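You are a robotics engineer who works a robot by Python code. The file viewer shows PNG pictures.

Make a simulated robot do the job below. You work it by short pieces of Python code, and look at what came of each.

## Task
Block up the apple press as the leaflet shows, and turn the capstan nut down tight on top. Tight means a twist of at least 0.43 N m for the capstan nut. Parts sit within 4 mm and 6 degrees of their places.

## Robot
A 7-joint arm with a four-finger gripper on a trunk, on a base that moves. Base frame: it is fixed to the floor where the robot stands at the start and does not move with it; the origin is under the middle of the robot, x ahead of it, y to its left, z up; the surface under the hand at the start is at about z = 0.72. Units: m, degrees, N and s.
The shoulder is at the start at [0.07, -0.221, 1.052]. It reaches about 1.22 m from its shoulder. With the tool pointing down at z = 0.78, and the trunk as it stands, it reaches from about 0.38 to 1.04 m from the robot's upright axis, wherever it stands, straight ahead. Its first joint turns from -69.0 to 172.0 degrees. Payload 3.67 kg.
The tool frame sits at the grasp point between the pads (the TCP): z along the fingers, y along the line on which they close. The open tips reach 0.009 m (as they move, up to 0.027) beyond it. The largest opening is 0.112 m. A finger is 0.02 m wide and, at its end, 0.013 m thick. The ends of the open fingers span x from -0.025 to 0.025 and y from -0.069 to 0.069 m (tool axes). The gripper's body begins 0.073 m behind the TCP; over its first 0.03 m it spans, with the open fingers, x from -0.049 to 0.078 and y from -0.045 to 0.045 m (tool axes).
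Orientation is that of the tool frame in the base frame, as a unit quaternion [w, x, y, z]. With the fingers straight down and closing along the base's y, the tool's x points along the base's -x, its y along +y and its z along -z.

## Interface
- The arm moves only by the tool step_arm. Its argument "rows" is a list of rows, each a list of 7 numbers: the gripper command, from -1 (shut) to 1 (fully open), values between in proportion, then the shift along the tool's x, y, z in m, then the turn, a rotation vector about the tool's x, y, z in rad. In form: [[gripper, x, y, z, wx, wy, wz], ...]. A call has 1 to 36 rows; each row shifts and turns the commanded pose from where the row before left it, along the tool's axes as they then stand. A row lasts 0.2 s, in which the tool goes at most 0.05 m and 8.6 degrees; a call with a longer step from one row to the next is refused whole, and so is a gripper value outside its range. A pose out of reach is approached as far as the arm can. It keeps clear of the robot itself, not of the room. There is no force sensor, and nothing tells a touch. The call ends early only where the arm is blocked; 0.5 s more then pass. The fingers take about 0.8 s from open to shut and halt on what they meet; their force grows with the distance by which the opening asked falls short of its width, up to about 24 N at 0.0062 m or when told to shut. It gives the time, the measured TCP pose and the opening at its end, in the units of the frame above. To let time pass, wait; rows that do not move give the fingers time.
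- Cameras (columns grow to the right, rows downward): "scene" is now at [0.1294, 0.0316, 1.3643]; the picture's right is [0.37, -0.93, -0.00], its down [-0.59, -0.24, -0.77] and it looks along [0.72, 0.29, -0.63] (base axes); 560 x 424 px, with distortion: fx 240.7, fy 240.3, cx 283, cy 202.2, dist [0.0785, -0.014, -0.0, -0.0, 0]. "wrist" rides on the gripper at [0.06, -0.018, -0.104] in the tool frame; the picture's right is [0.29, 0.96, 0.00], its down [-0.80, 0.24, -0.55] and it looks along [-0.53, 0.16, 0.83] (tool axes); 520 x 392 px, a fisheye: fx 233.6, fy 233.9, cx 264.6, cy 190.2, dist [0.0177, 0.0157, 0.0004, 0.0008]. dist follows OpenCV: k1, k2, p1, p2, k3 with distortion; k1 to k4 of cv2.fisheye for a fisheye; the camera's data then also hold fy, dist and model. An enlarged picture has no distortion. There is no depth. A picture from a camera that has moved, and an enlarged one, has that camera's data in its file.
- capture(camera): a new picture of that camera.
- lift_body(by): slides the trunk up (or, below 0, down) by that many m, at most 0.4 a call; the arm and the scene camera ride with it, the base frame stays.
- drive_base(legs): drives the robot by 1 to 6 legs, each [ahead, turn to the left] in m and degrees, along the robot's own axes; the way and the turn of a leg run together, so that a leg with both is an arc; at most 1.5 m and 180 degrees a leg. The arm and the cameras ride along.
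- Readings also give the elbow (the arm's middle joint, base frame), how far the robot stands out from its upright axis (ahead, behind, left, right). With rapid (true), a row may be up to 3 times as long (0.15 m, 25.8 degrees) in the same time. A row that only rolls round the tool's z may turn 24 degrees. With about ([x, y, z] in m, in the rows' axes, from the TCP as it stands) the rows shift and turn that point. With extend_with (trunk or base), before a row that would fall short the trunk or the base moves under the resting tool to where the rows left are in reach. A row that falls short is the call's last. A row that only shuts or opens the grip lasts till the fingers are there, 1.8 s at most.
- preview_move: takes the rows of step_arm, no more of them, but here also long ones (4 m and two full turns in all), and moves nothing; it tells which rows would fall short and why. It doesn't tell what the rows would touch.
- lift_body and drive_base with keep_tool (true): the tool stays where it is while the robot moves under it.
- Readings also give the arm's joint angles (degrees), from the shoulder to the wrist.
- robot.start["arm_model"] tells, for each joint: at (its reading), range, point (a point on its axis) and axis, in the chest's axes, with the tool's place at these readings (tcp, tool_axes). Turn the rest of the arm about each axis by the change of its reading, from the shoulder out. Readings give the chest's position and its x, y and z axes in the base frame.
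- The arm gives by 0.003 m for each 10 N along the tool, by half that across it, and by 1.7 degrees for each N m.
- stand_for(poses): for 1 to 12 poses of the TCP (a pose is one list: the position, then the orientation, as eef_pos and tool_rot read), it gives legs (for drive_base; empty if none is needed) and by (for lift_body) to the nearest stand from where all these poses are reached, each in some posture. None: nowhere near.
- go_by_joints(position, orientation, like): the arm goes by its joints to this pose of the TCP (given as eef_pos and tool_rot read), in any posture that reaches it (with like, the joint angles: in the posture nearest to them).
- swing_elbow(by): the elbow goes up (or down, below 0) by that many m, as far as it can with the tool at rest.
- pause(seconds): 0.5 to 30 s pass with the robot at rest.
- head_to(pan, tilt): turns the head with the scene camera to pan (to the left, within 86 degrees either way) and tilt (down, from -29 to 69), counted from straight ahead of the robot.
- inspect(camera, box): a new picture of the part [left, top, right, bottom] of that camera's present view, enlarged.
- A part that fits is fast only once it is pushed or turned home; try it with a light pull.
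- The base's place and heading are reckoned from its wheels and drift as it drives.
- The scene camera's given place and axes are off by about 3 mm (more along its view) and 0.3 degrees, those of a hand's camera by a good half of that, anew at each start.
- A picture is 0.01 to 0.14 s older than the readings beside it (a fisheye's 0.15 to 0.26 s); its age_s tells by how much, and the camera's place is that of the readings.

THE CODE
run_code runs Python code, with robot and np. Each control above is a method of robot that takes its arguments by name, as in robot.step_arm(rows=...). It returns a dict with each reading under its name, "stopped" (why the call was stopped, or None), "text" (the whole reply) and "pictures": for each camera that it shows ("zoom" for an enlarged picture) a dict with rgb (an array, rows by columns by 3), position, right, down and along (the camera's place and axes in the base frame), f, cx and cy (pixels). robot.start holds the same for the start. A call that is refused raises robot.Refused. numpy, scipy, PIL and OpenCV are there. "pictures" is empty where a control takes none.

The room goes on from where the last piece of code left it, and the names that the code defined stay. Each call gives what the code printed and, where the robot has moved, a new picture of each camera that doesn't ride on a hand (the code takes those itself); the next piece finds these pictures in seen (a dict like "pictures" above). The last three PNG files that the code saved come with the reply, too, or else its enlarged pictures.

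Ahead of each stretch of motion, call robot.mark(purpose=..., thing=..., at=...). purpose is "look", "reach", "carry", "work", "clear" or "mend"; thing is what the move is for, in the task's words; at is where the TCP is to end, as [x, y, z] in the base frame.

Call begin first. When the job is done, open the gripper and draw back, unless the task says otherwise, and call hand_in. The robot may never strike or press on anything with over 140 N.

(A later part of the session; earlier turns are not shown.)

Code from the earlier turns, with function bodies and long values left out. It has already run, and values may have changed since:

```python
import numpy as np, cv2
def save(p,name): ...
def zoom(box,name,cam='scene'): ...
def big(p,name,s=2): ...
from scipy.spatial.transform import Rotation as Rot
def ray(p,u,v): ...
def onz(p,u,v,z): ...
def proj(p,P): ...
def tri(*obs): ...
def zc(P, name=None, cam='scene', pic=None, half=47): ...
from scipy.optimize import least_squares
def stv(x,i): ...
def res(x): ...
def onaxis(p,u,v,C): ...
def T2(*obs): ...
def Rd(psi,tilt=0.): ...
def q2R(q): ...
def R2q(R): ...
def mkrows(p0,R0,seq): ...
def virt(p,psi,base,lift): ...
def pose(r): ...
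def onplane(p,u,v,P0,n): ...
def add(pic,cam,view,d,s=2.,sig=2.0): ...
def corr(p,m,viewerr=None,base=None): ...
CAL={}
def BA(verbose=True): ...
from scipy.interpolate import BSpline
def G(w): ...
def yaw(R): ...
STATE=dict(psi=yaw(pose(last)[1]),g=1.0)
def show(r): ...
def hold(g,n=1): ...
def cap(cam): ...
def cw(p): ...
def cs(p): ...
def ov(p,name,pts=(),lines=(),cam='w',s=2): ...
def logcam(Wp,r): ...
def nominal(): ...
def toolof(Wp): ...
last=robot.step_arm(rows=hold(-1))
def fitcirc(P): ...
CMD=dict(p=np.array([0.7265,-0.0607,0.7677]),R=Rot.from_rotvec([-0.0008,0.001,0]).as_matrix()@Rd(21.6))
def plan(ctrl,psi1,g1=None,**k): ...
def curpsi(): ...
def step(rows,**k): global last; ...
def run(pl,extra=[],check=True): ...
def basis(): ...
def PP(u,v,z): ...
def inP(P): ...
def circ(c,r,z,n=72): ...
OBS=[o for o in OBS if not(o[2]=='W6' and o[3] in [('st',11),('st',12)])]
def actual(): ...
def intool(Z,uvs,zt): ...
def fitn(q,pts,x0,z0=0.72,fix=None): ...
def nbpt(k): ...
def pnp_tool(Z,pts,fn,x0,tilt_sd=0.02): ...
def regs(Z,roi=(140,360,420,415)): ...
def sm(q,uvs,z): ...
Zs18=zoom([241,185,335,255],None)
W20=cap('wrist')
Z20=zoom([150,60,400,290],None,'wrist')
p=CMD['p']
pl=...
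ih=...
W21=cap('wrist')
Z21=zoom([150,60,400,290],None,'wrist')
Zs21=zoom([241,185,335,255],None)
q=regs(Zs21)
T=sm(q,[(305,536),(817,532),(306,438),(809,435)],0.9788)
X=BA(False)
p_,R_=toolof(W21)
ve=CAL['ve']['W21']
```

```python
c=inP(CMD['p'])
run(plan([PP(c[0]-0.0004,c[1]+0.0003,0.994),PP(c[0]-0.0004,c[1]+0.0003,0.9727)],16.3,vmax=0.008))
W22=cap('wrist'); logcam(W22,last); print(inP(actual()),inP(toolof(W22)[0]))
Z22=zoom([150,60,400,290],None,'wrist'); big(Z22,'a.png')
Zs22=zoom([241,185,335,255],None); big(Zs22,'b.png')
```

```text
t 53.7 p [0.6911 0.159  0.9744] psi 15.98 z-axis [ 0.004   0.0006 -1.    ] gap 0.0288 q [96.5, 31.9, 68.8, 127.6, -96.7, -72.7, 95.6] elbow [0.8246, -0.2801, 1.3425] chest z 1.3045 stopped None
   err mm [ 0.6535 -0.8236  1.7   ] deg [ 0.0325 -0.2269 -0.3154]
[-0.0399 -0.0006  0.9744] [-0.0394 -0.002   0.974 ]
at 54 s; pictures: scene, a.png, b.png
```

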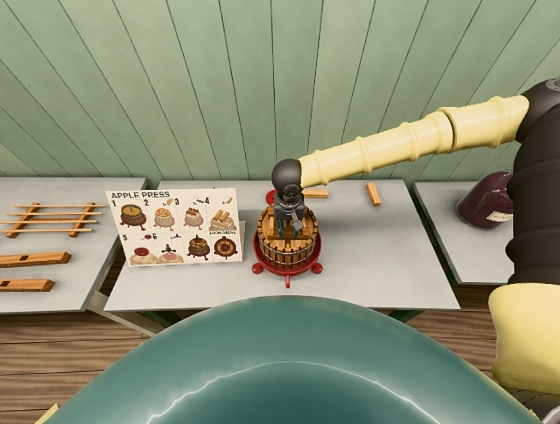

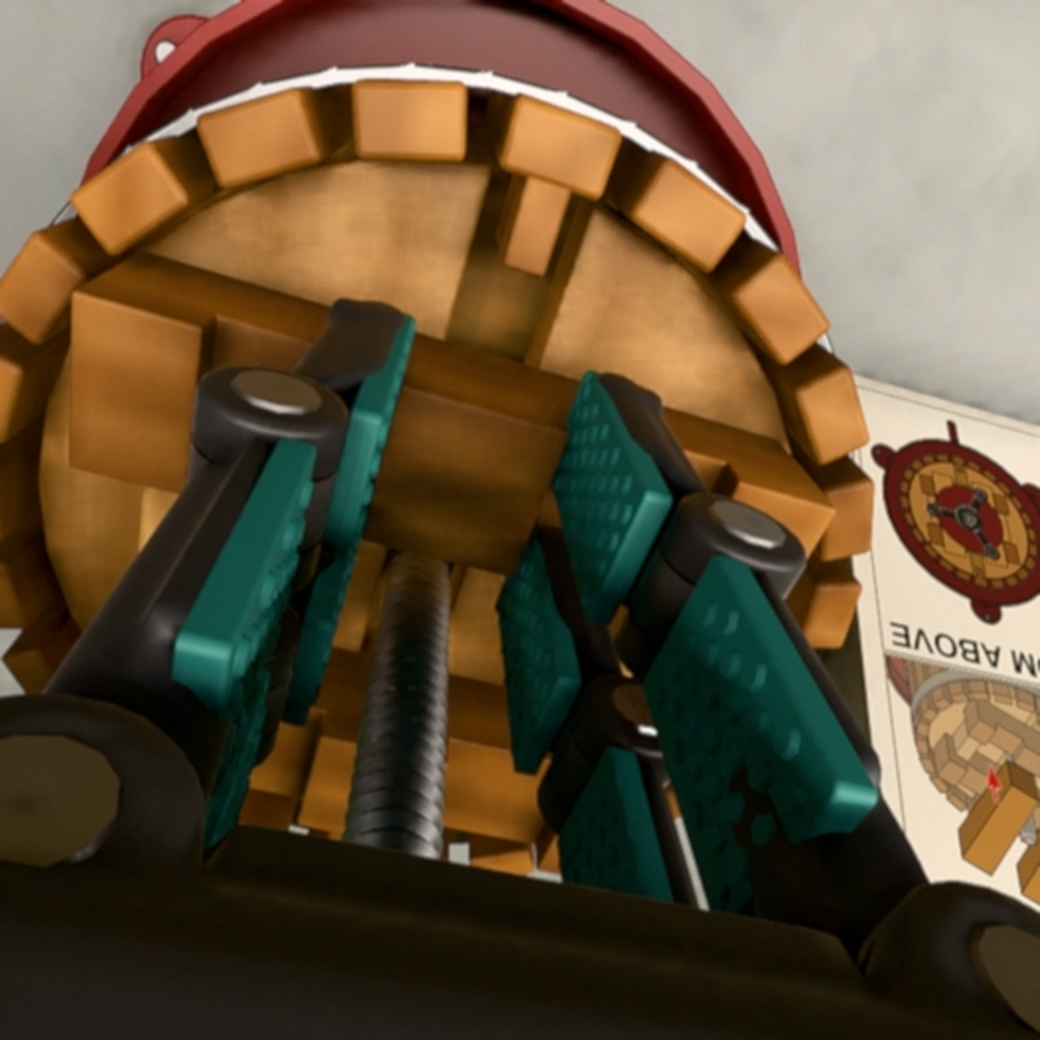

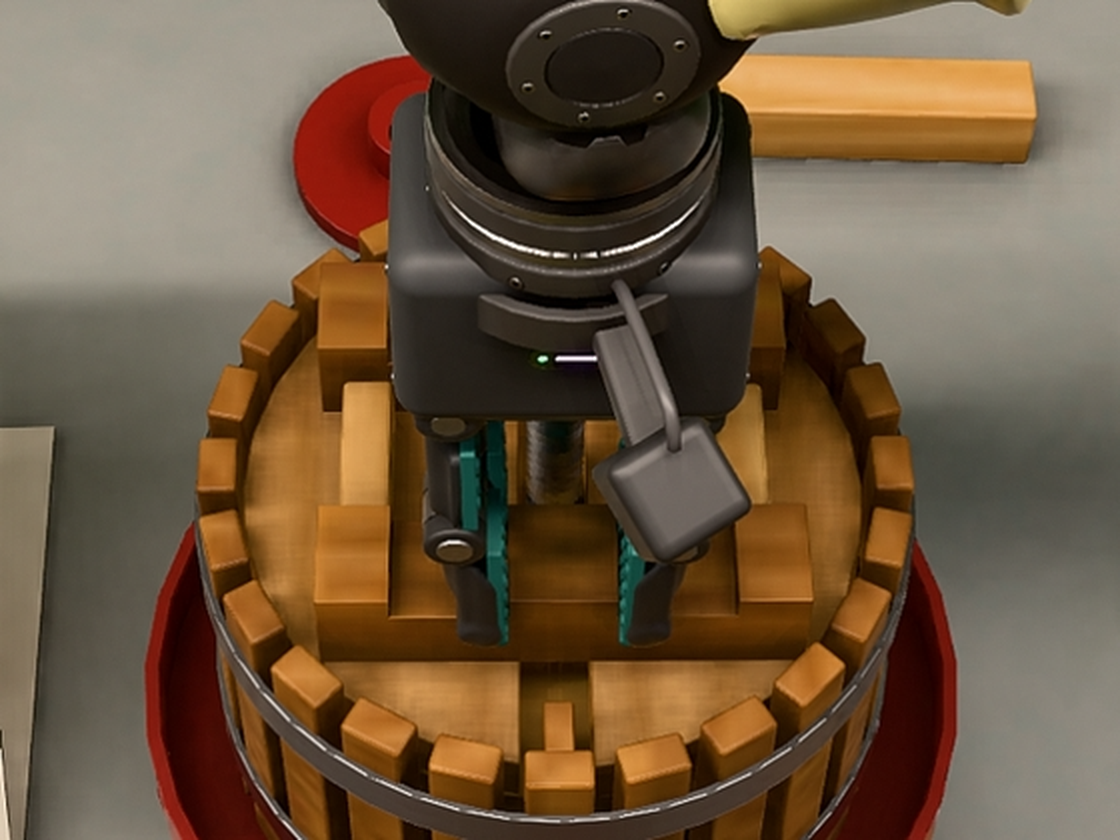

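```python
q=regs(Zs22); T=sm(q,[(314,602),(813,600),(317,506),(806,504)],0.9535); print(T,T.mean(0)); print(sm(q,[(320,659),(806,659)],0.9225))
print('rear',sm(q,[(318,350),(786,349),(320,263)],0.9535))
add(Z22,'w','W22',{('st',0):(559,146),('st',1):(410,120),('st',2):(260,138),('st',3):(130,198),('st',23):(688,215),('st',22):(780,308),('st',21):(829,410),'boltR':(164,51)},sig=3)
X=BA(False); print(CAL['bk'],CAL['ve']['W22'])
p_,R_=toolof(W22); ve=CAL['ve']['W22']; print(inP(p_+ve[:3]+R_@ih[:3]),yaw(Rot.from_rotvec(ve[3:]).as_matrix()@R_)-np.degrees(ih[5]))
```

```text
shift 0.07 1.92 0.971
[[-0.0565  0.0633  0.9535]
 [-0.0566 -0.0657  0.9535]
 [-0.0273  0.0636  0.9535]
 [-0.0274 -0.0659  0.9535]] [-0.0419 -0.0012  0.9535]
[[-0.0558  0.0634  0.9225]
 [-0.0565 -0.0664  0.9225]]
rear [[ 0.0234  0.0651  0.9535]
 [ 0.0229 -0.0639  0.9535]
 [ 0.0534  0.0656  0.9535]]
[0.7294 0.1707 0.932  0.0935 0.2848] [-0.0008  0.0003  0.0006  0.0004  0.0003  0.0001]
[-0.0415 -0.0017  0.9545] 16.29566568011832
at 54 s; pictures: none, as the robot has not moved
```

```python
c=inP(CMD['p'])
run(plan([PP(c[0]+0.003,c[1]+0.002,c[2]+0.001)],16.3,vmax=0.002))
W23=cap('wrist'); logcam(W23,last); print(inP(actual()),inP(toolof(W23)[0]))
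Zs23=zoom([241,185,335,255],None); big(Zs23,'b.png'); q=regs(Zs23)
```

```text
t 54.6 p [0.6933 0.1614 0.9751] psi 15.98 z-axis [ 0.0059  0.0008 -1.    ] gap 0.0288 q [96.6, 31.5, 68.8, 127.1, -96.4, -72.6, 95.3] elbow [0.8266, -0.2751, 1.346] chest z 1.3041 stopped None
   err mm [ 0.5363 -1.1859  1.4   ] deg [ 0.0487 -0.3404 -0.3154]
[-0.0372  0.0012  0.9751] [-0.0373  0.0029  0.9748]
shift 0.26 1.1 0.968
at 55 s; pictures: scene, b.png
```

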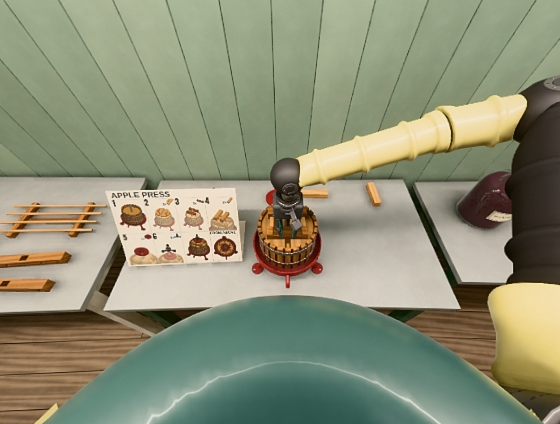

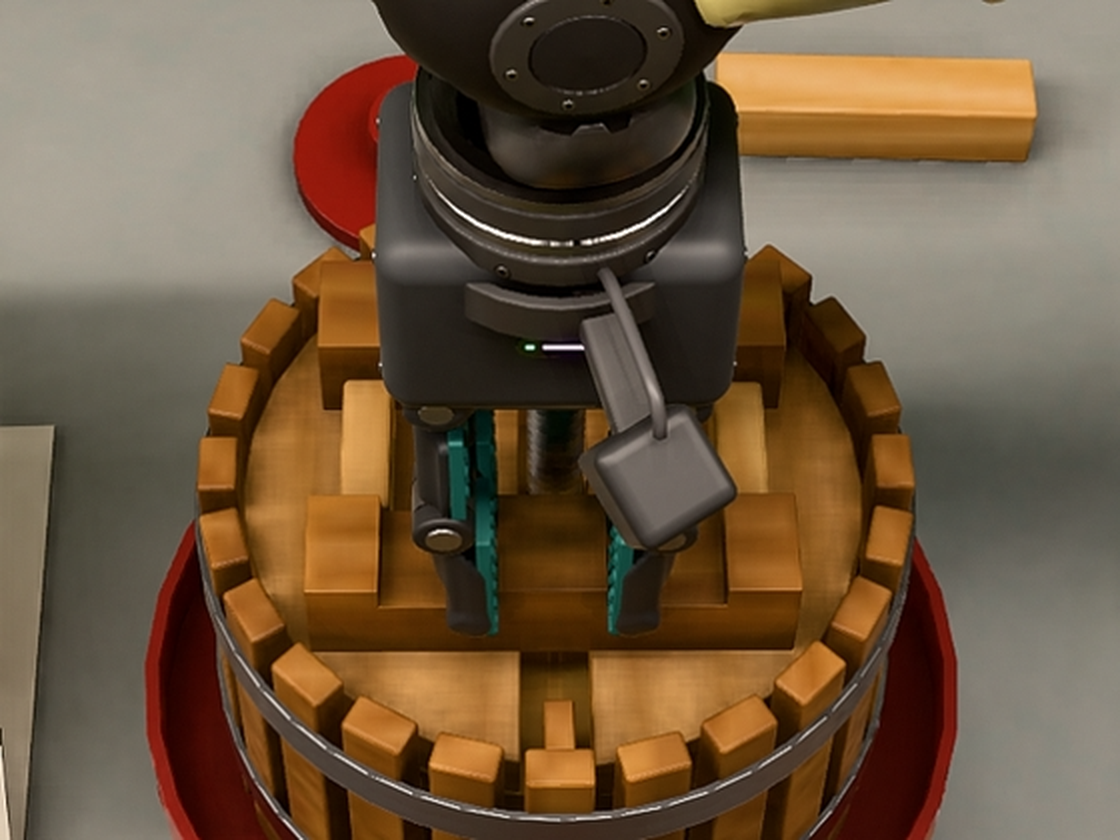

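```python
T=sm(q,[(304,592),(803,590),(306,496),(795,494)],0.9538); print(T,T.mean(0)); print(sm(q,[(310,650),(795,649)],0.9228))
print('notch walls front',sm(q,[(377,591),(729,590)],0.9538))
q18=regs(Zs18); print('rear',sm(q18,[(318,335),(388,335),(500,334),(604,334),(718,334),(788,334)],0.9535))
X=BA(False)
for k in ('p1','p2'):
    P=np.array([X[k+s] for s in('NL','NR','FL','FR')]); print(k,P,P.mean(0))
```

```text
[[-0.0542  0.0661  0.9538]
 [-0.0544 -0.0631  0.9538]
 [-0.0249  0.0668  0.9538]
 [-0.025  -0.063   0.9538]] [-0.0396  0.0017  0.9538]
[[-0.0538  0.0663  0.9228]
 [-0.0542 -0.0634  0.9228]]
notch walls front [[-0.054   0.0472  0.9538]
 [-0.0542 -0.0439  0.9538]]
shift 0.92 -3.12 0.975
rear [[ 0.025   0.0658  0.9535]
 [ 0.0248  0.0464  0.9535]
 [ 0.025   0.0155  0.9535]
 [ 0.0248 -0.0132  0.9535]
 [ 0.0246 -0.0447  0.9535]
 [ 0.0245 -0.064   0.9535]]
p1 [[1.0218 0.1837 0.7453]
 [1.0514 0.0639 0.7469]
 [1.0484 0.1901 0.7474]
 [1.0786 0.071  0.7479]] [1.05   0.1272 0.7469]
p2 [[ 1.0597 -0.1442  0.7468]
 [ 1.0703 -0.1712  0.7468]
 [ 1.1753 -0.1025  0.7479]
 [ 1.1854 -0.1297  0.7475]] [ 1.1227 -0.1369  0.7472]
at 55 s; pictures: none, as the robot has not moved
```

```python
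P=np.array([X['p2'+s] for s in('NL','NR','FL','FR')]); cp2=P.mean(0); d=P[2]+P[3]-P[0]-P[1]; d[2]=0; d/=np.linalg.norm(d); ap2=np.degrees(np.arctan2(d[1],d[0])); g2=cp2-0.039*d; print(g2,ap2,inP(g2))
robot.mark(purpose='clear',thing='second notched block',at=[CMD['p'][0],CMD['p'][1],1.05])
step(hold(G(0.042)))
p=CMD['p']
robot.mark(purpose='reach',thing='first plain block',at=[g2[0],g2[1],0.758])
pl=plan([[p[0],p[1],1.02],[p[0],p[1],1.09],PP(0.08,-0.17,1.08),[g2[0],g2[1],0.97],[g2[0],g2[1],0.81]],ap2,G(0.048),rot=(0.2,0.85),gr=(0.3,0.7),endv=0.25)
for P_,R,g in pl['seq']: print(inP(P_),round(yaw(R),1))
run(pl)
W24=cap('wrist'); logcam(W24,last); print(toolof(W24)[0])
Z24=zoom([180,70,370,260],None,'wrist'); ov(Z24,'a.png',[X[k] for k in X if k.startswith('p2')])
Zs24=zoom([241,185,335,255],None); big(Zs24,'b.png')
```

```text
[ 1.086  -0.1501  0.7472] 19.831258808099467 [ 0.2521 -0.4081  0.7472]
t 55.2 p [0.6934 0.1617 0.9739] psi 15.98 z-axis [ 0.004   0.0006 -1.    ] gap 0.0423 q [96.6, 31.6, 68.8, 127.0, -96.4, -72.5, 95.1] elbow [0.8232, -0.2764, 1.344] chest z 1.3041 stopped None
   err mm [ 0.6363 -0.8859  0.2   ] deg [ 0.0325 -0.2269 -0.3154]
[-0.0374  0.0025  0.9985] 16.3
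[-0.0374  0.0025  1.0435] 16.3
[-0.0257 -0.0147  1.0783] 16.3
[-0.0008 -0.0513  1.0853] 16.4
[ 0.0246 -0.0885  1.0847] 16.7
[ 0.0499 -0.1254  1.08  ] 17.1
[ 0.0753 -0.1617  1.072 ] 17.4
[ 0.1005 -0.1975  1.0615] 17.7
[ 0.1256 -0.2327  1.0489] 18.0
[ 0.1505 -0.2674  1.0347] 18.4
[ 0.1751 -0.3015  1.0188] 18.7
[ 0.1983 -0.3336  0.9974] 19.0
[ 0.2186 -0.3617  0.9689] 19.4
[ 0.2346 -0.3838  0.9332] 19.7
[ 0.2453 -0.3986  0.8921] 19.8
[ 0.2508 -0.4063  0.8482] 19.8
[ 0.252  -0.408   0.8213] 19.8
[ 0.2521 -0.4081  0.81  ] 19.8
t 59.8 p [ 1.0871 -0.149   0.812 ] psi 19.70 z-axis [ 0.0023 -0.0016 -1.    ] gap 0.0479 q [85.6, 49.3, 65.3, 79.6, -87.8, -61.9, 26.5] elbow [0.7655, -0.4269, 1.2588] chest z 1.3003 stopped None
   err mm [1.0903 1.1379 2.    ] deg [-0.0932 -0.1326 -0.134 ]
[ 1.0871 -0.1481  0.811 ]
at 60 s; pictures: scene, a.png, b.png
```

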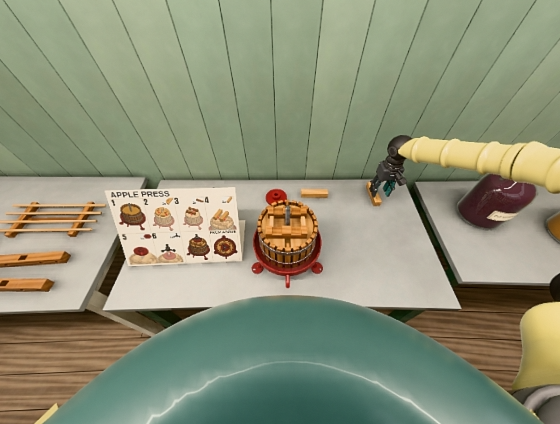

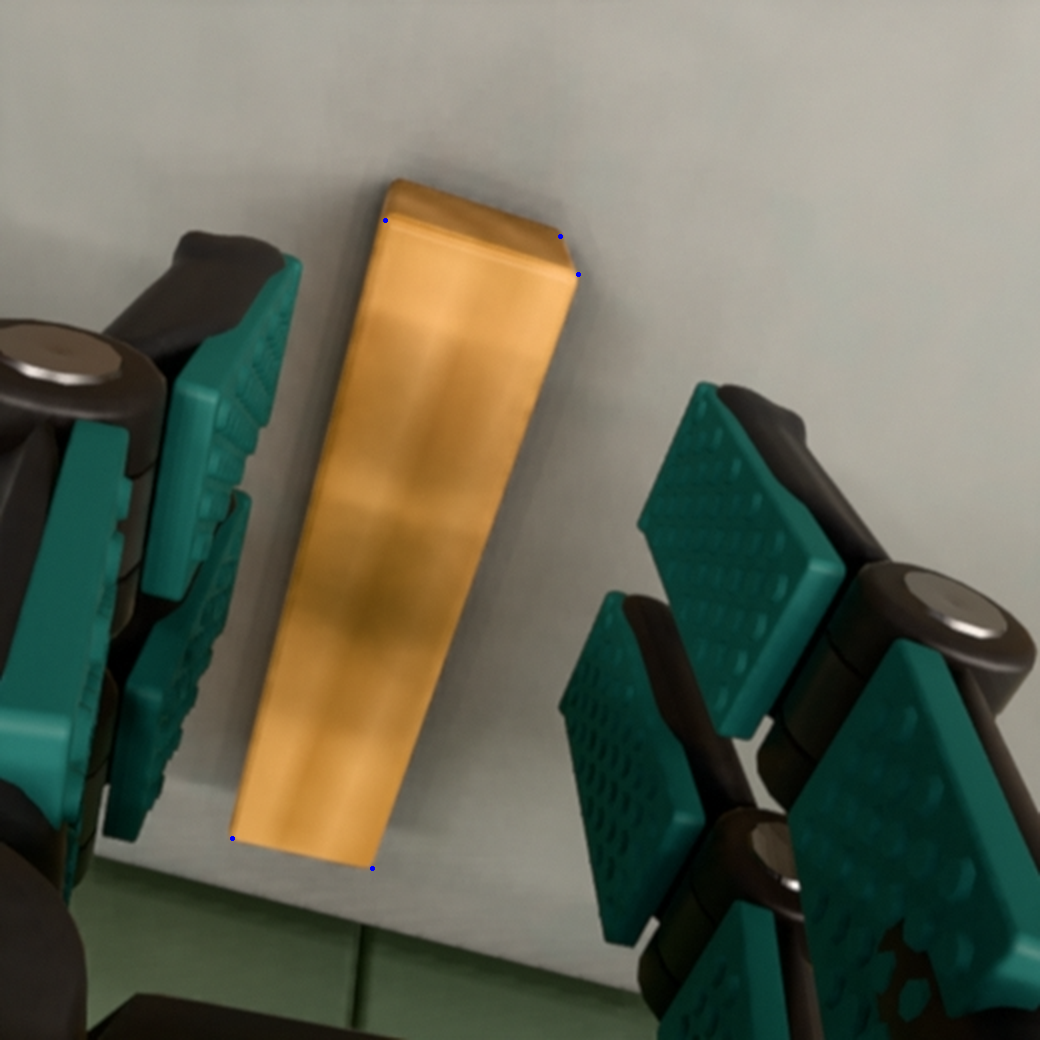

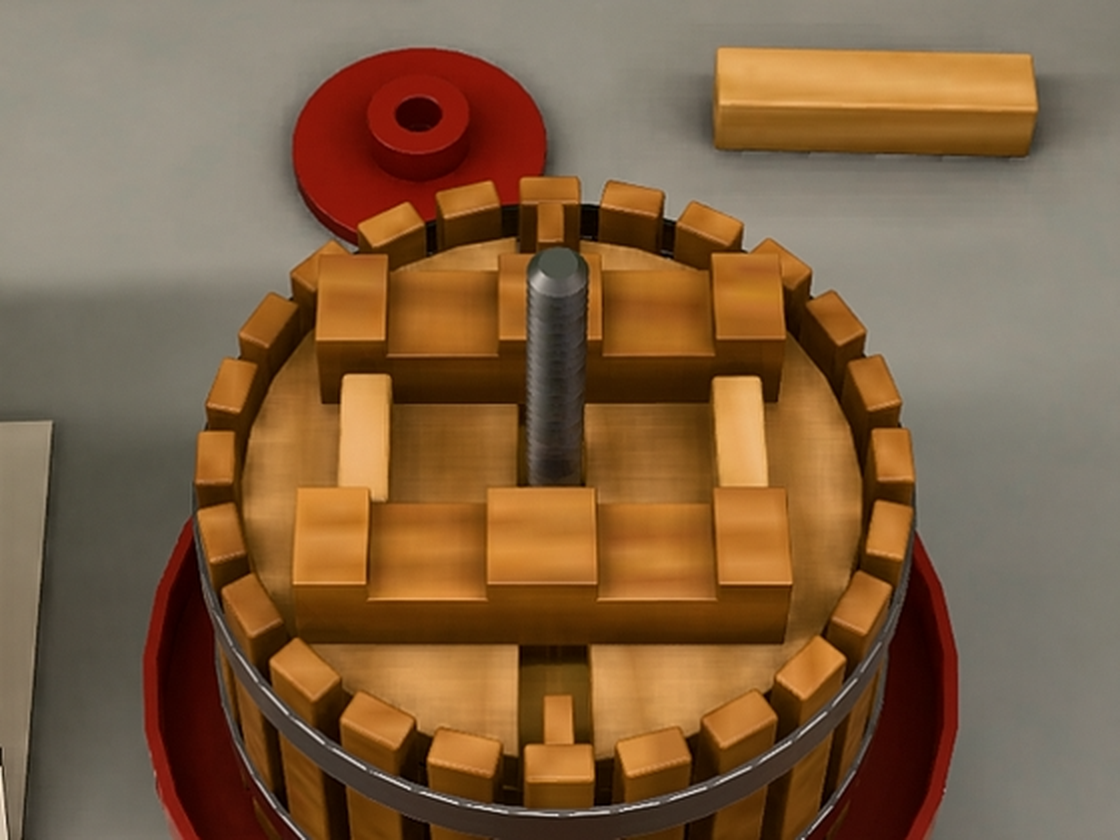

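```python
q=regs(Zs24)
print('front near edge',sm(q,[(293,583),(367,583),(487,582),(598,582),(718,582),(792,582)],0.9535))
print('front far edge',sm(q,[(296,488),(369,488),(487,487),(595,487),(714,487),(785,487)],0.9535))
print('rear near edge',sm(q,[(316,340),(386,340),(498,339),(602,339),(715,339),(785,339)],0.9535))
print('rear far edge',sm(q,[(319,254),(387,254),(498,254),(600,254),(712,253),(780,253)],0.9535))
PB=dict(L=0.122,W=0.029,H=0.028)
def fitp(q,pts,x0,z0=0.72):
    def model(x,k):
        cx,cy,a,L,Wd,H=x; sa,sb,t=k
        return [cx+sa*L/2*np.cos(a)-sb*Wd/2*np.sin(a),cy+sa*L/2*np.sin(a)+sb*Wd/2*np.cos(a),z0+H*t]
    o=least_squares(lambda x:np.concatenate([(proj(q,model(x,k))[0]*2-uv)/2 for k,uv in pts]+[(x[3:]-np.array(x0[3:]))/[0.002,0.002,0.001]]),x0,x_scale=0.001); print(o.x,np.degrees(o.x[2]),'rms',np.std(o.fun)); return o.x
xp2=fitp(cw(Z24),[((-1,1,1),(581,273)),((-1,-1,1),(384,215)),((1,1,1),(375,869)),((1,-1,1),(230,838)),((-1,1,0),(561,228)),((-1,-1,0),(395,177))],[cp2[0],cp2[1],np.radians(ap2),0.122,0.029,0.028])
```

```text
shift -0.15 -1.08 0.983
front near edge [[-0.0526  0.0689  0.9535]
 [-0.0528  0.0497  0.9535]
 [-0.0526  0.0185  0.9535]
 [-0.0528 -0.0103  0.9535]
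 [-0.053  -0.0414  0.9535]
 [-0.0531 -0.0606  0.9535]]
front far edge [[-0.0236  0.0693  0.9535]
 [-0.0237  0.0499  0.9535]
 [-0.0235  0.0185  0.9535]
 [-0.0237 -0.0102  0.9535]
 [-0.0239 -0.0418  0.9535]
 [-0.024  -0.0606  0.9535]]
rear near edge [[ 0.0246  0.0657  0.9535]
 [ 0.0245  0.0464  0.9535]
 [ 0.0247  0.0155  0.9535]
 [ 0.0245 -0.0132  0.9535]
 [ 0.0243 -0.0444  0.9535]
 [ 0.0242 -0.0637  0.9535]]
rear far edge [[ 0.0544  0.0659  0.9535]
 [ 0.0543  0.0467  0.9535]
 [ 0.0541  0.0154  0.9535]
 [ 0.0539 -0.0134  0.9535]
 [ 0.0541 -0.045   0.9535]
 [ 0.054  -0.0642  0.9535]]
[ 1.1218 -0.1374  0.3492  0.1224  0.0291  0.0288] 20.00879413472079 rms 0.623065670899621
at 60 s; pictures: none, as the robot has not moved
```

```python
d=np.array([np.cos(xp2[2]),np.sin(xp2[2])]); g=xp2[:2]-0.039*d
e=0.5*(actual()+toolof(W24)[0])-CMD['p']
t=np.array([g[0],g[1],0.7585])-np.array([0.6,0.6,0.4])*e
run(plan([[t[0],t[1],0.785],t],20.1,G(0.044),vmax=0.022))
step(hold(-1))
W25=cap('wrist'); logcam(W25,last); print(toolof(W25)[0],g)
Z25=zoom([180,70,370,260],None,'wrist'); big(Z25,'a.png')
```

```text
t 60.9 p [ 1.0856 -0.153   0.7577] psi 19.70 z-axis [ 0.0003 -0.002  -1.    ] gap 0.0435 q [80.9, 47.8, 66.1, 76.0, -88.7, -58.8, 25.4] elbow [0.7692, -0.4177, 1.2273] chest z 1.3016 stopped None
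   err mm [ 1.1254 -1.26   -0.1955] deg [-0.1129 -0.02   -0.4028]
t 61.6 p [ 1.0851 -0.1533  0.7576] psi 20.04 z-axis [ 0.  0. -1.] gap 0.03 q [81.0, 47.8, 66.0, 76.1, -88.7, -58.7, 25.0] elbow [0.7692, -0.4177, 1.2273] chest z 1.3014 stopped None
   err mm [ 0.6254 -1.56   -0.2955] deg [ 0.      0.     -0.0641]
[ 1.0845 -0.1525  0.7566] [ 1.0851 -0.1508]
at 62 s; pictures: scene, a.png
```

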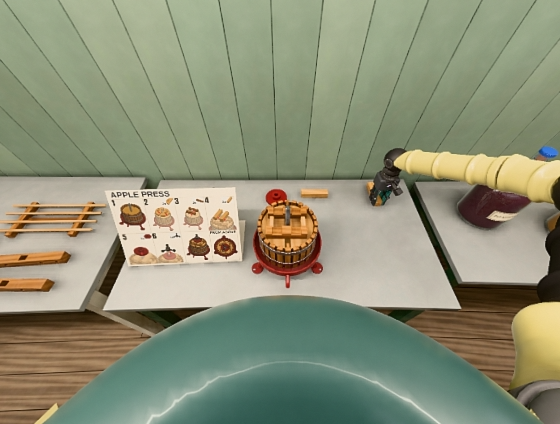

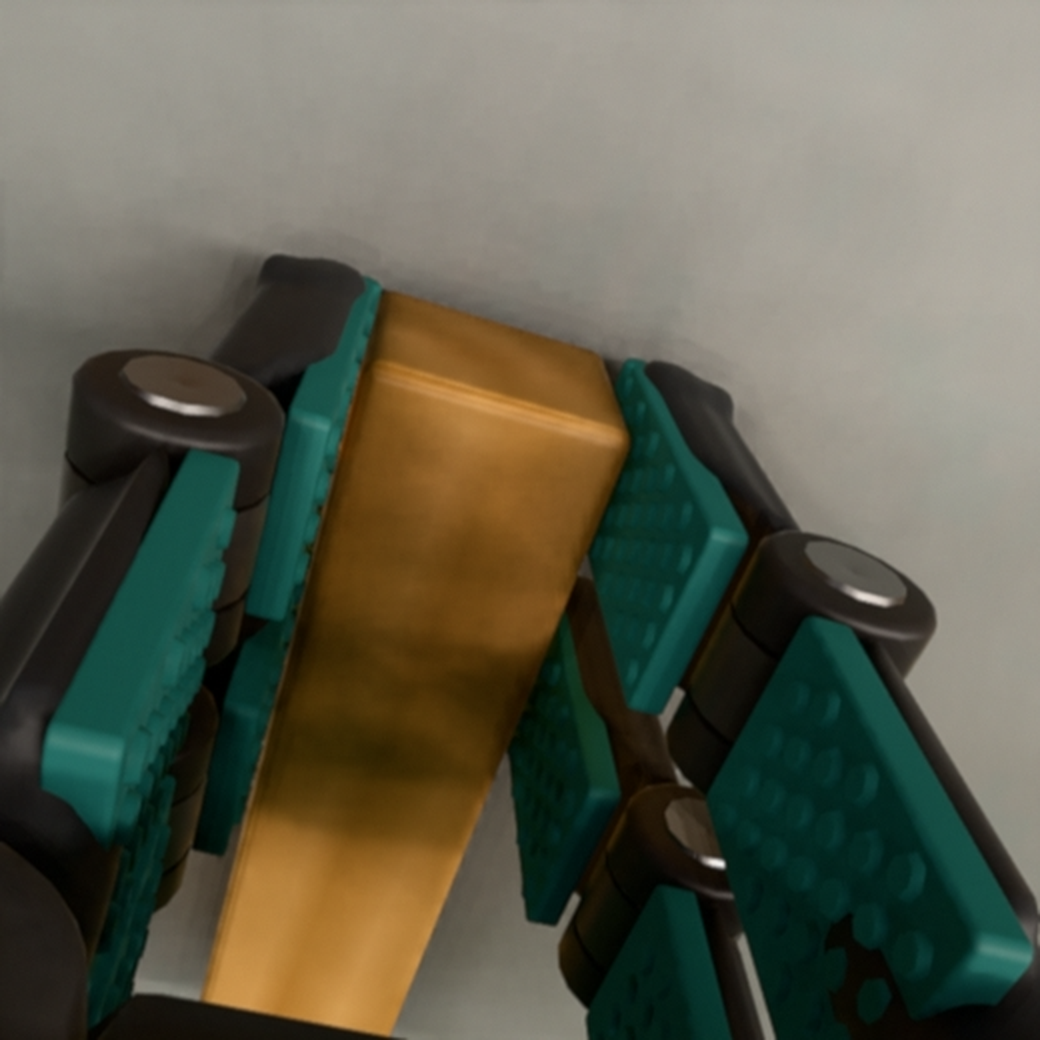

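```python
def pbpt(k):
    sa,sb,t=k; return np.array([-sa*0.0612,sb*0.0149,0.0288*(1-t)])
def plan(ctrl,psi1,g1=None,vmax=0.046,wmax=8.2,rot=(0.,1.),gr=(0.,0.6),endv=0.35,nmin=2,tilt=0.,roll=0.):
    p0,R0=CMD['p'],CMD['R']; psi0=curpsi()
    pts=np.array([p0]+[np.array(c,float) for c in ctrl]); n=len(pts); k=min(2,n-1)
    t=np.concatenate([np.zeros(k),np.linspace(0,1,n-k+1),np.ones(k)])
    uu=np.linspace(0,1,2001); Pc=BSpline(t,pts,k)(uu)
    s=np.concatenate([[0],np.cumsum(np.linalg.norm(np.diff(Pc,axis=0),axis=1))]); L=s[-1]; f=s/max(L,1e-9) if L>1e-6 else uu
    a=np.clip((f-rot[0])/(rot[1]-rot[0]),0,1); ps=psi0+(psi1-psi0)*a
    e0=Rot.from_matrix(Rd(psi0).T@R0).as_rotvec(); e1=np.radians([roll,tilt,0]); de=np.degrees(np.linalg.norm(e1-e0))
    cost=np.maximum(np.diff(s)/vmax,np.hypot(np.diff(ps),np.diff(a)*de)/wmax)+1e-12; c=np.concatenate([[0],np.cumsum(cost)])
    N=max(nmin,int(np.ceil(c[-1])))
    while True:
        wv=np.ones(N)
        if N>=4: wv[0]=0.55; wv[-1]=endv; wv[-2]=min(1,0.35+endv)
        elif N>=2: wv[-1]=0.6
        if c[-1]/wv.sum()<=1.0: break
        N+=1
    cc=np.cumsum(wv)/wv.sum()*c[-1]
    g0=STATE['g']; g1=g0 if g1 is None else g1; seq=[]
    for ci in cc:
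        P=np.array([np.interp(ci,c,Pc[:,i]) for i in range(3)]); fj=np.interp(ci,c,f); aj=np.interp(ci,c,a)
        b=np.clip((fj-gr[0])/(gr[1]-gr[0]),0,1)
        seq.append((P,Rd(np.interp(ci,c,ps))@Rot.from_rotvec(e0+(e1-e0)*aj).as_matrix(),g0+(g1-g0)*b))
    return dict(rows=mkrows(p0,R0,seq),seq=seq,psi=psi1,g=g1)
ihp=pnp_tool(Z25,[((-1,1,1),(633,434)),((-1,-1,1),(368,362)),((-1,1,0),(600,352)),((-1,-1,0),(387,290))],pbpt,[-0.039,0,0.008],0.003)
print(intool(Z25,[(390,1035),(203,1000),(633,434),(368,362)],0.0085))
robot.mark(purpose='carry',thing='first plain block',at=list(PP(-0.039,-0.029,0.983)))
p=CMD['p']
pl=plan([[p[0],p[1],0.83],[p[0]-0.02,p[1],1.0],PP(0.03,-0.2,1.05),PP(-0.042,-0.05,1.045),PP(-0.042,-0.029,1.02),PP(-0.042,-0.0275,0.995)],16.45,rot=(0.3,0.85),endv=0.2,tilt=-5)
for P_,R,g in pl['seq']: print(inP(P_),round(yaw(R),1),inP(P_+R@[-0.1,0,0.037]))
```

```text
in tool [-0.041   0.0017  0.0141] deg [-0.0188  0.0043 -0.9732] rms 0.72
[[-0.0798  0.0147  0.0085]
 [-0.0799 -0.0144  0.0085]
 [ 0.0223  0.0142  0.0085]
 [ 0.0217 -0.0145  0.0085]]
[ 0.25   -0.4091  0.7822] 20.1 [ 0.3497 -0.4025  0.7452]
[ 0.2482 -0.4086  0.8264] 20.1 [ 0.348  -0.402   0.7894]
[ 0.2451 -0.4077  0.8705] 20.1 [ 0.3449 -0.4011  0.8335]
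[ 0.2407 -0.4064  0.9145] 20.1 [ 0.3405 -0.3998  0.8775]
[ 0.2291 -0.398   0.9559] 20.1 [ 0.3289 -0.3914  0.9189]
[ 0.2063 -0.3769  0.9869] 19.8 [ 0.3063 -0.3708  0.9506]
[ 0.1782 -0.3496  1.0071] 19.4 [ 0.2786 -0.3441  0.9717]
[ 0.1482 -0.3197  1.0199] 19.0 [ 0.2491 -0.3149  0.9855]
[ 0.1178 -0.2887  1.0281] 18.6 [ 0.219  -0.2847  0.9947]
[ 0.088  -0.2568  1.035 ] 18.2 [ 0.1895 -0.2534  1.0025]
[ 0.0595 -0.2235  1.0408] 17.8 [ 0.1613 -0.2209  1.0093]
[ 0.0327 -0.1886  1.0452] 17.4 [ 0.1348 -0.1867  1.0147]
[ 0.0084 -0.1518  1.0475] 17.0 [ 0.1109 -0.1506  1.0181]
[-0.0119 -0.1125  1.047 ] 16.6 [ 0.0908 -0.1121  1.0185]
[-0.0303 -0.0725  1.0435] 16.4 [ 0.0726 -0.0722  1.0154]
[-0.042  -0.0356  1.0269] 16.4 [ 0.0608 -0.0353  0.9987]
[-0.042  -0.0284  1.0038] 16.4 [ 0.0608 -0.0281  0.9757]
[-0.042  -0.0275  0.995 ] 16.4 [ 0.0608 -0.0273  0.9669]
at 62 s; pictures: none, as the robot has not moved
```

```python
run(pl)
W26=cap('wrist'); logcam(W26,last); print(inP(actual()),inP(toolof(W26)[0]))
Z26=zoom([150,60,400,290],None,'wrist'); ov(Z26,'a.png',[stv(CAL['bk'],i) for i in range(24)])
Zs26=zoom([241,185,335,255],None); big(Zs26,'b.png'); q=regs(Zs26,(100,330,280,415))
```

```text
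t 66.3 p [0.6977 0.1317 0.9981] psi 16.46 z-axis [ 0.0833  0.0242 -0.9962] gap 0.03 q [98.3, 36.0, 70.1, 132.1, -100.2, -74.9, 96.4] elbow [0.8132, -0.3167, 1.3493] chest z 1.2991 stopped None
   err mm [ 0.9258 -0.7983  3.1   ] deg [-0.0305  0.0165  0.0037]
[-0.0413 -0.0285  0.9981] [-0.0421 -0.0283  0.9984]
shift 0.36 -2.21 0.97
at 66 s; pictures: scene, a.png, b.png
```

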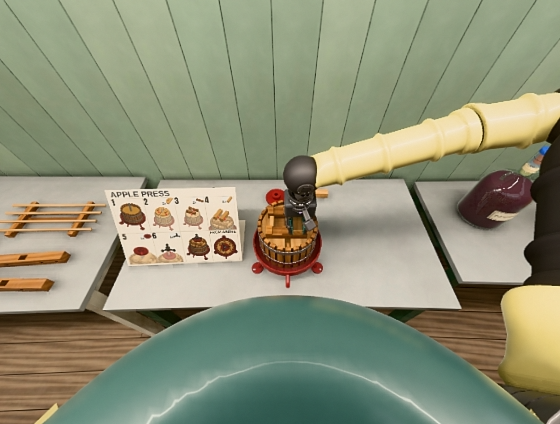

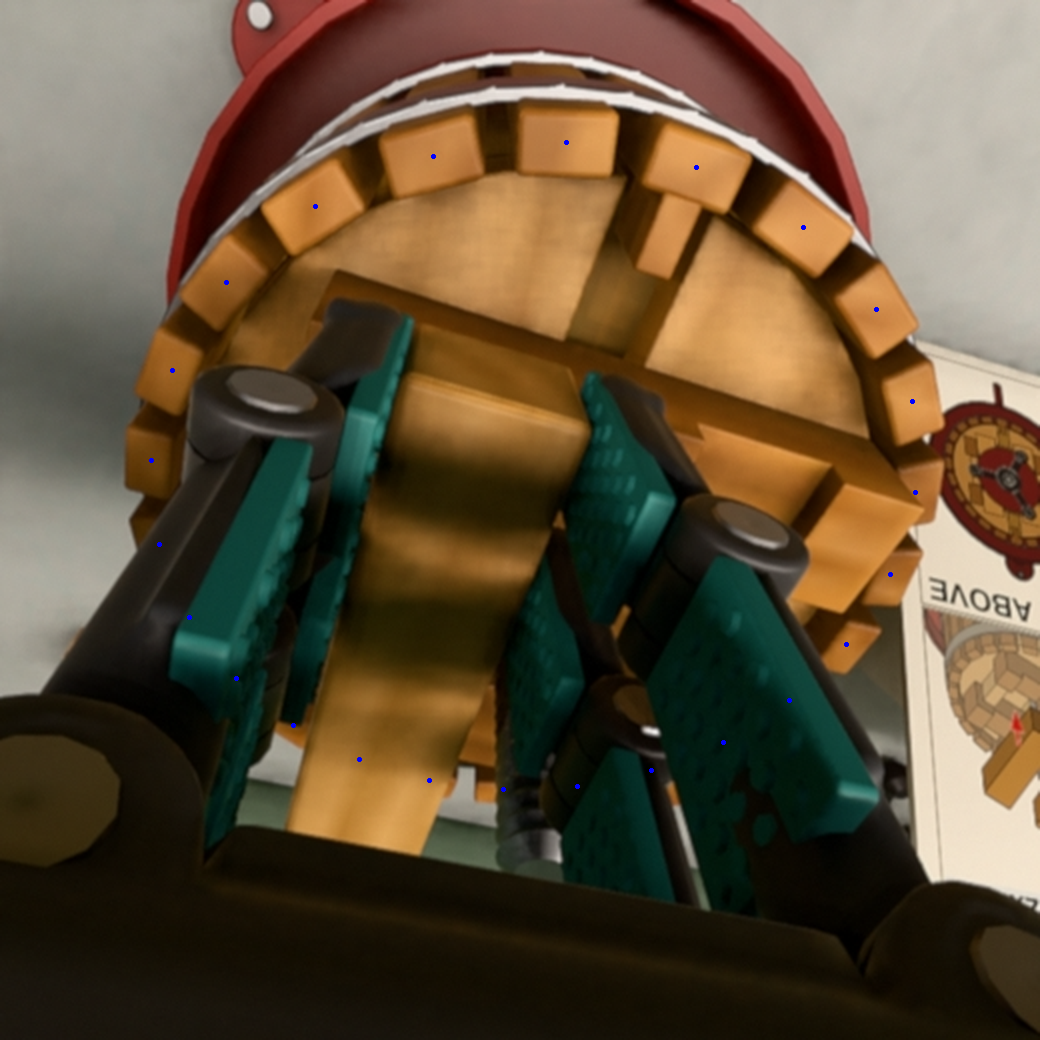

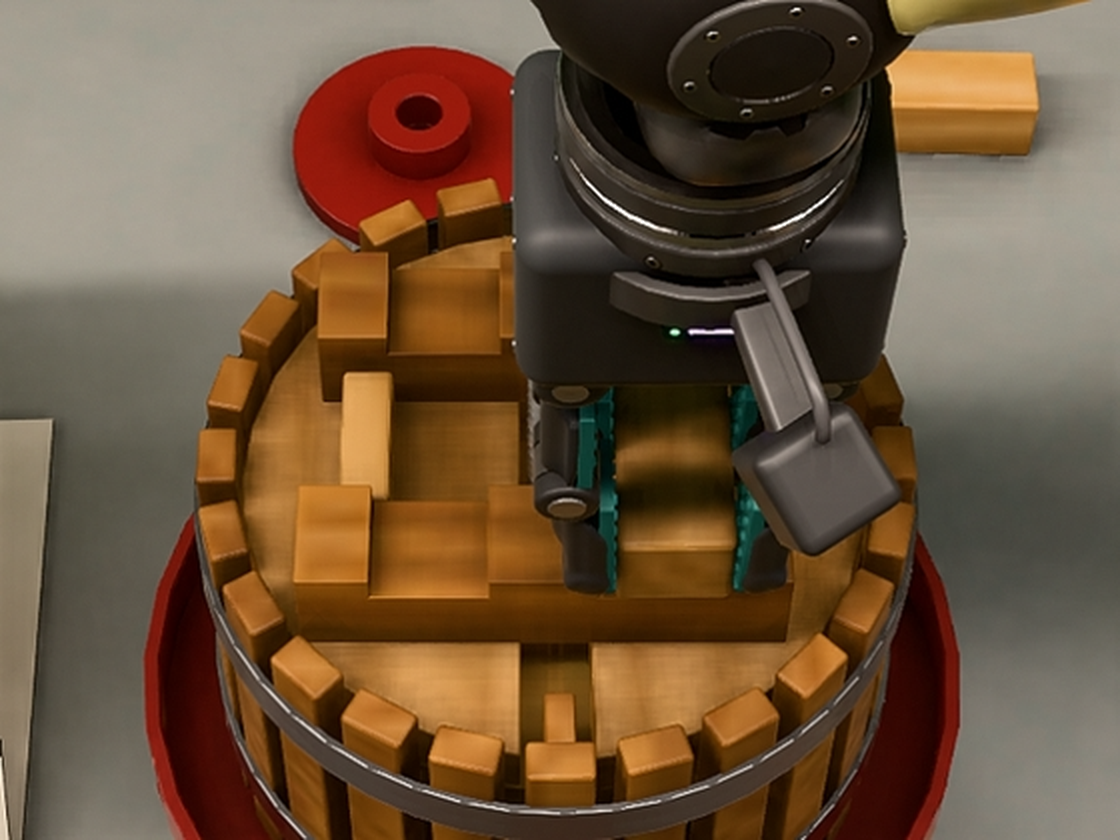

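```python
add(Z26,'w','W26',{('st',0):(697,167),('st',1):(567,140),('st',2):(432,153),('st',3):(315,204),('st',4):(225,281),('st',23):(803,229),('st',22):(876,310),('st',21):(913,403),'boltR':(259,15)},sig=3)
X=BA(False); print(CAL['bk'],CAL['ve']['W26'])
def toolBA(Wp,v):
    p_,R_=toolof(Wp); ve=CAL['ve'][v]; dR=Rot.from_rotvec(ve[3:]).as_matrix(); cpos=np.array(Wp['position'])
    return cpos+ve[:3]+dR@(p_-cpos),dR@R_
def plainpose(p_,R_,zb=0.037):
    for nme,a in [('near end bottom',[0.022,0,zb]),('under TCP',[0,0,zb]),('rear notch',[-0.078,0,zb]),('far end',[-0.1002,0,zb])]: print(nme,inP(p_+R_@np.array(a)))
plainpose(*toolBA(W26,'W26'))
qw=corr(Z26,CAL['mw'],CAL['ve']['W26'])
print('front block by wrist',sm(qw,[(923,509),(841,613),(845,483),(310,319)],0.9535),sm(qw,[(831,467),(699,423)],0.9457),sm(qw,[(335,270)],0.9225))
print('scene',sm(q,[(620,551),(733,551)],0.988),sm(q,[(293,583),(369,583),(489,582),(794,582)],0.9535))
```

```text
[0.7293 0.1707 0.932  0.0935 0.2847] [ 0.0001  0.0002 -0.0001  0.0001 -0.      0.0002]
near end bottom [-0.0607 -0.0283  0.9596]
under TCP [-0.0388 -0.0282  0.9614]
rear notch [ 0.0389 -0.0279  0.9681]
far end [ 0.061  -0.0278  0.97  ]
front block by wrist [[-0.052   0.0684  0.9535]
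 [-0.0224  0.0684  0.9535]
 [-0.0525  0.0496  0.9535]
 [-0.0529 -0.0608  0.9535]] [[-0.0518  0.0498  0.9457]
 [-0.0526  0.0185  0.9457]] [[-0.0525 -0.061   0.9225]]
scene [[-0.0651 -0.0144  0.988 ]
 [-0.0652 -0.0423  0.988 ]] [[-0.0533  0.0691  0.9535]
 [-0.0534  0.0494  0.9535]
 [-0.0533  0.0183  0.9535]
 [-0.0537 -0.0607  0.9535]]
at 66 s; pictures: none, as the robot has not moved
```

```python
c=inP(CMD['p'])
run(plan([PP(c[0],c[1]+0.002,c[2]-0.004)],16.4,vmax=0.003,tilt=-5))
W27=cap('wrist'); logcam(W27,last); print(inP(actual()),inP(toolof(W27)[0]))
def match(Za,Zb,uv,s=2,h=14,m=22):
    a=cv2.cvtColor(Za['rgb'],cv2.COLOR_RGB2GRAY).astype(np.float32); b=cv2.cvtColor(Zb['rgb'],cv2.COLOR_RGB2GRAY).astype(np.float32)
    a=cv2.copyMakeBorder(a,60,60,60,60,cv2.BORDER_REPLICATE); b=cv2.copyMakeBorder(b,60,60,60,60,cv2.BORDER_REPLICATE)
    x,y=int(round(uv[0]/s))+60,int(round(uv[1]/s))+60
    r=cv2.matchTemplate(b[y-h-m:y+h+m,x-h-m:x+h+m],a[y-h:y+h,x-h:x+h],cv2.TM_CCOEFF_NORMED); j,i=np.unravel_index(r.argmax(),r.shape)
    sub=lambda l,c,r_:0.5*(l-r_)/(l-2*c+r_)
    dx=i-m+(sub(*r[j,i-1:i+2]) if 0<i<2*m else 0); dy=j-m+(sub(*r[j-1:j+2,i]) if 0<j<2*m else 0)
    return (uv[0]+s*dx,uv[1]+s*dy),float(r.max())
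def track(Za,va,Zb,Wb,names=None,h=26):
    """tool pose from the stave tops, tracked from an earlier close picture"""
    ob=[o for o in OBS if o[0] is Za and not isinstance(o[3],str)]
    qa=corr(Za,CAL['mw'],CAL['ve'][va]); qb=cw(Zb); P=[];uv=[]
    # warp the old picture through the plane of the stave tops, then match
    bk=CAL['bk']; G4=np.array([PP(a,b,bk[2]) for a,b in[(-.09,-.09),(-.09,.09),(.03,.09),(.03,-.09)]])
    H=cv2.getPerspectiveTransform((proj(qa,G4)-0.5).astype(np.float32),(proj(qb,G4)-0.5).astype(np.float32))
    Zw=dict(rgb=cv2.warpPerspective(Za['rgb'],H,Zb['rgb'].shape[1::-1],borderMode=cv2.BORDER_REPLICATE))
    for o in ob:
        Pw=onz(qa,o[4],o[5],bk[2]); u0=proj(qb,Pw)[0]*2
        if not(30<u0[0]<1010 and 30<u0[1]<1010): continue
        m_,sc=match(Zw,Zb,u0,h=h,m=12)
        if sc>0.85: P.append(Pw); uv.append(m_)
    P=np.array(P); uv=np.array(uv)
    o=least_squares(lambda x:np.concatenate([((proj(corr(Zb,CAL['mw'],x),P)*2-uv)/1.5).ravel(),x/np.array([.001]*3+[.001]*3)]),np.zeros(6),x_scale=0.001,loss='soft_l1')
    p_,R_=toolof(Wb); dR=Rot.from_rotvec(o.x[3:]).as_matrix(); cpos=np.array(Wb['position'])
    print('tracked',len(P),'rms %.2f'%np.std(o.fun),o.x)
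    return cpos+o.x[:3]+dR@(p_-cpos),dR@R_,corr(Zb,CAL['mw'],o.x)
Z27=zoom([150,60,400,290],None,'wrist'); big(Z27,'a.png')
p_,R_,qw=track(Z26,'W26',Z27,W27); plainpose(p_,R_)
Zs27=zoom([241,185,335,255],None); big(Zs27,'b.png'); q=regs(Zs27,(100,330,280,415))
```

```text
t 66.9 p [0.6968 0.1331 0.9931] psi 16.46 z-axis [ 0.0836  0.0222 -0.9963] gap 0.03 q [98.1, 35.7, 69.8, 131.9, -100.6, -74.8, 96.5] elbow [0.8149, -0.3123, 1.3487] chest z 1.2992 stopped None
   err mm [ 0.5876 -1.3178  2.1   ] deg [-0.1438  0.0002  0.0488]
[-0.0418 -0.0269  0.9931] [-0.0415 -0.0279  0.9937]
tracked 8 rms 0.55 [-0.0001 -0.0002  0.0022  0.     -0.      0.0003]
near end bottom [-0.0604 -0.0282  0.9571]
under TCP [-0.0385 -0.0281  0.959 ]
rear notch [ 0.0393 -0.028   0.9658]
far end [ 0.0614 -0.0279  0.9677]
shift 0.18 -2.07 0.975
at 67 s; pictures: scene, a.png, b.png
```

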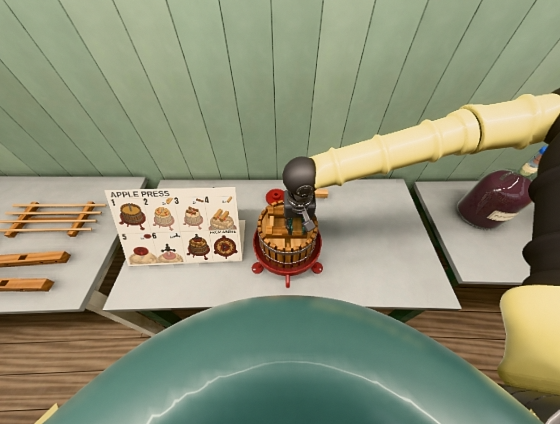

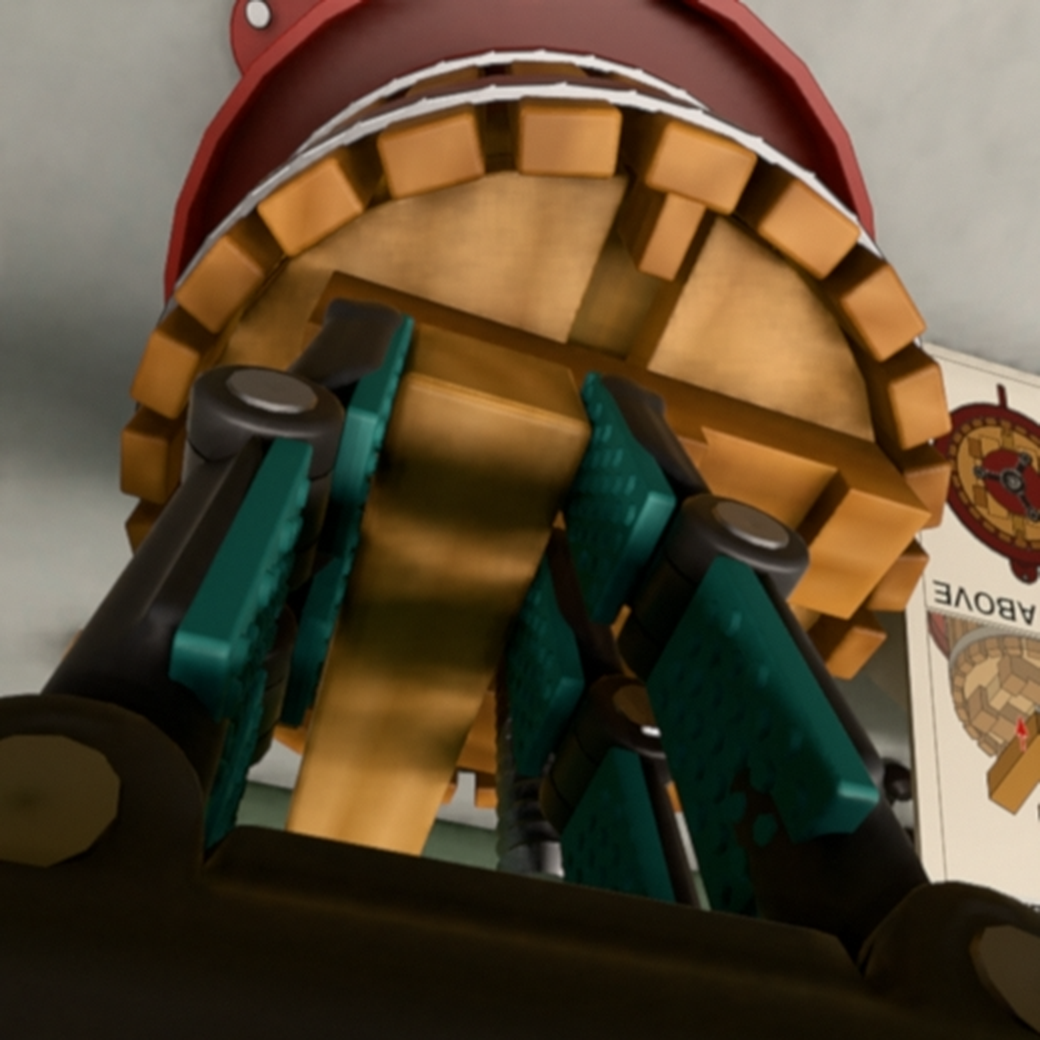

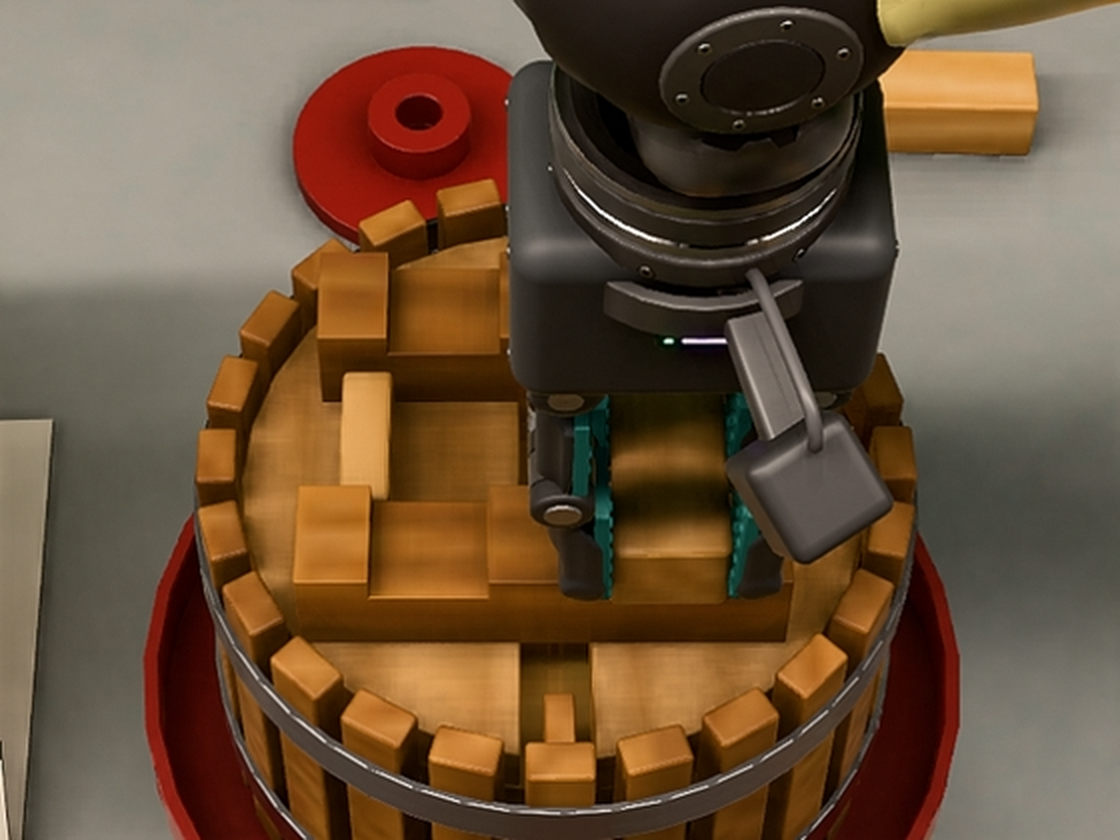

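```python
W27=cap('wrist'); Z27b=zoom([150,60,400,290],None,'wrist'); big(Z27b,'a.png')
print(Z27['position'],Z27b['position'],Z27b['age_s'],np.abs(Z27b['rgb'].astype(float)-Z27['rgb']).mean())
p_,R_,qw=track(Z26,'W26',Z27b,W27); plainpose(p_,R_)
Zs27b=zoom([241,185,335,255],None); q=regs(Zs27b,(100,330,280,415))
print(match(Zs26,Zs27b,(566,508),h=12,m=10),match(Zs26,Zs27,(566,508),h=12,m=10))
print(sm(q,[(615,558),(728,558)],0.984))
```

```text
[0.6366 0.0954 1.0922] [0.6366 0.0954 1.0922] 0.228 6.680978796844181
tracked 8 rms 0.55 [-0.0001 -0.0002  0.0023  0.     -0.      0.0003]
near end bottom [-0.0604 -0.0282  0.9571]
under TCP [-0.0385 -0.0281  0.959 ]
rear notch [ 0.0393 -0.028   0.9658]
far end [ 0.0614 -0.0279  0.9677]
shift 0.17 -2.07 0.975
((np.float64(561.1993449926376), np.float64(515.3672208786011)), 0.9107348918914795) ((np.float64(561.1816382408142), np.float64(515.3650261759758)), 0.9099761843681335)
[[-0.0646 -0.0133  0.984 ]
 [-0.0647 -0.0414  0.984 ]]
at 67 s; pictures: a.png
```

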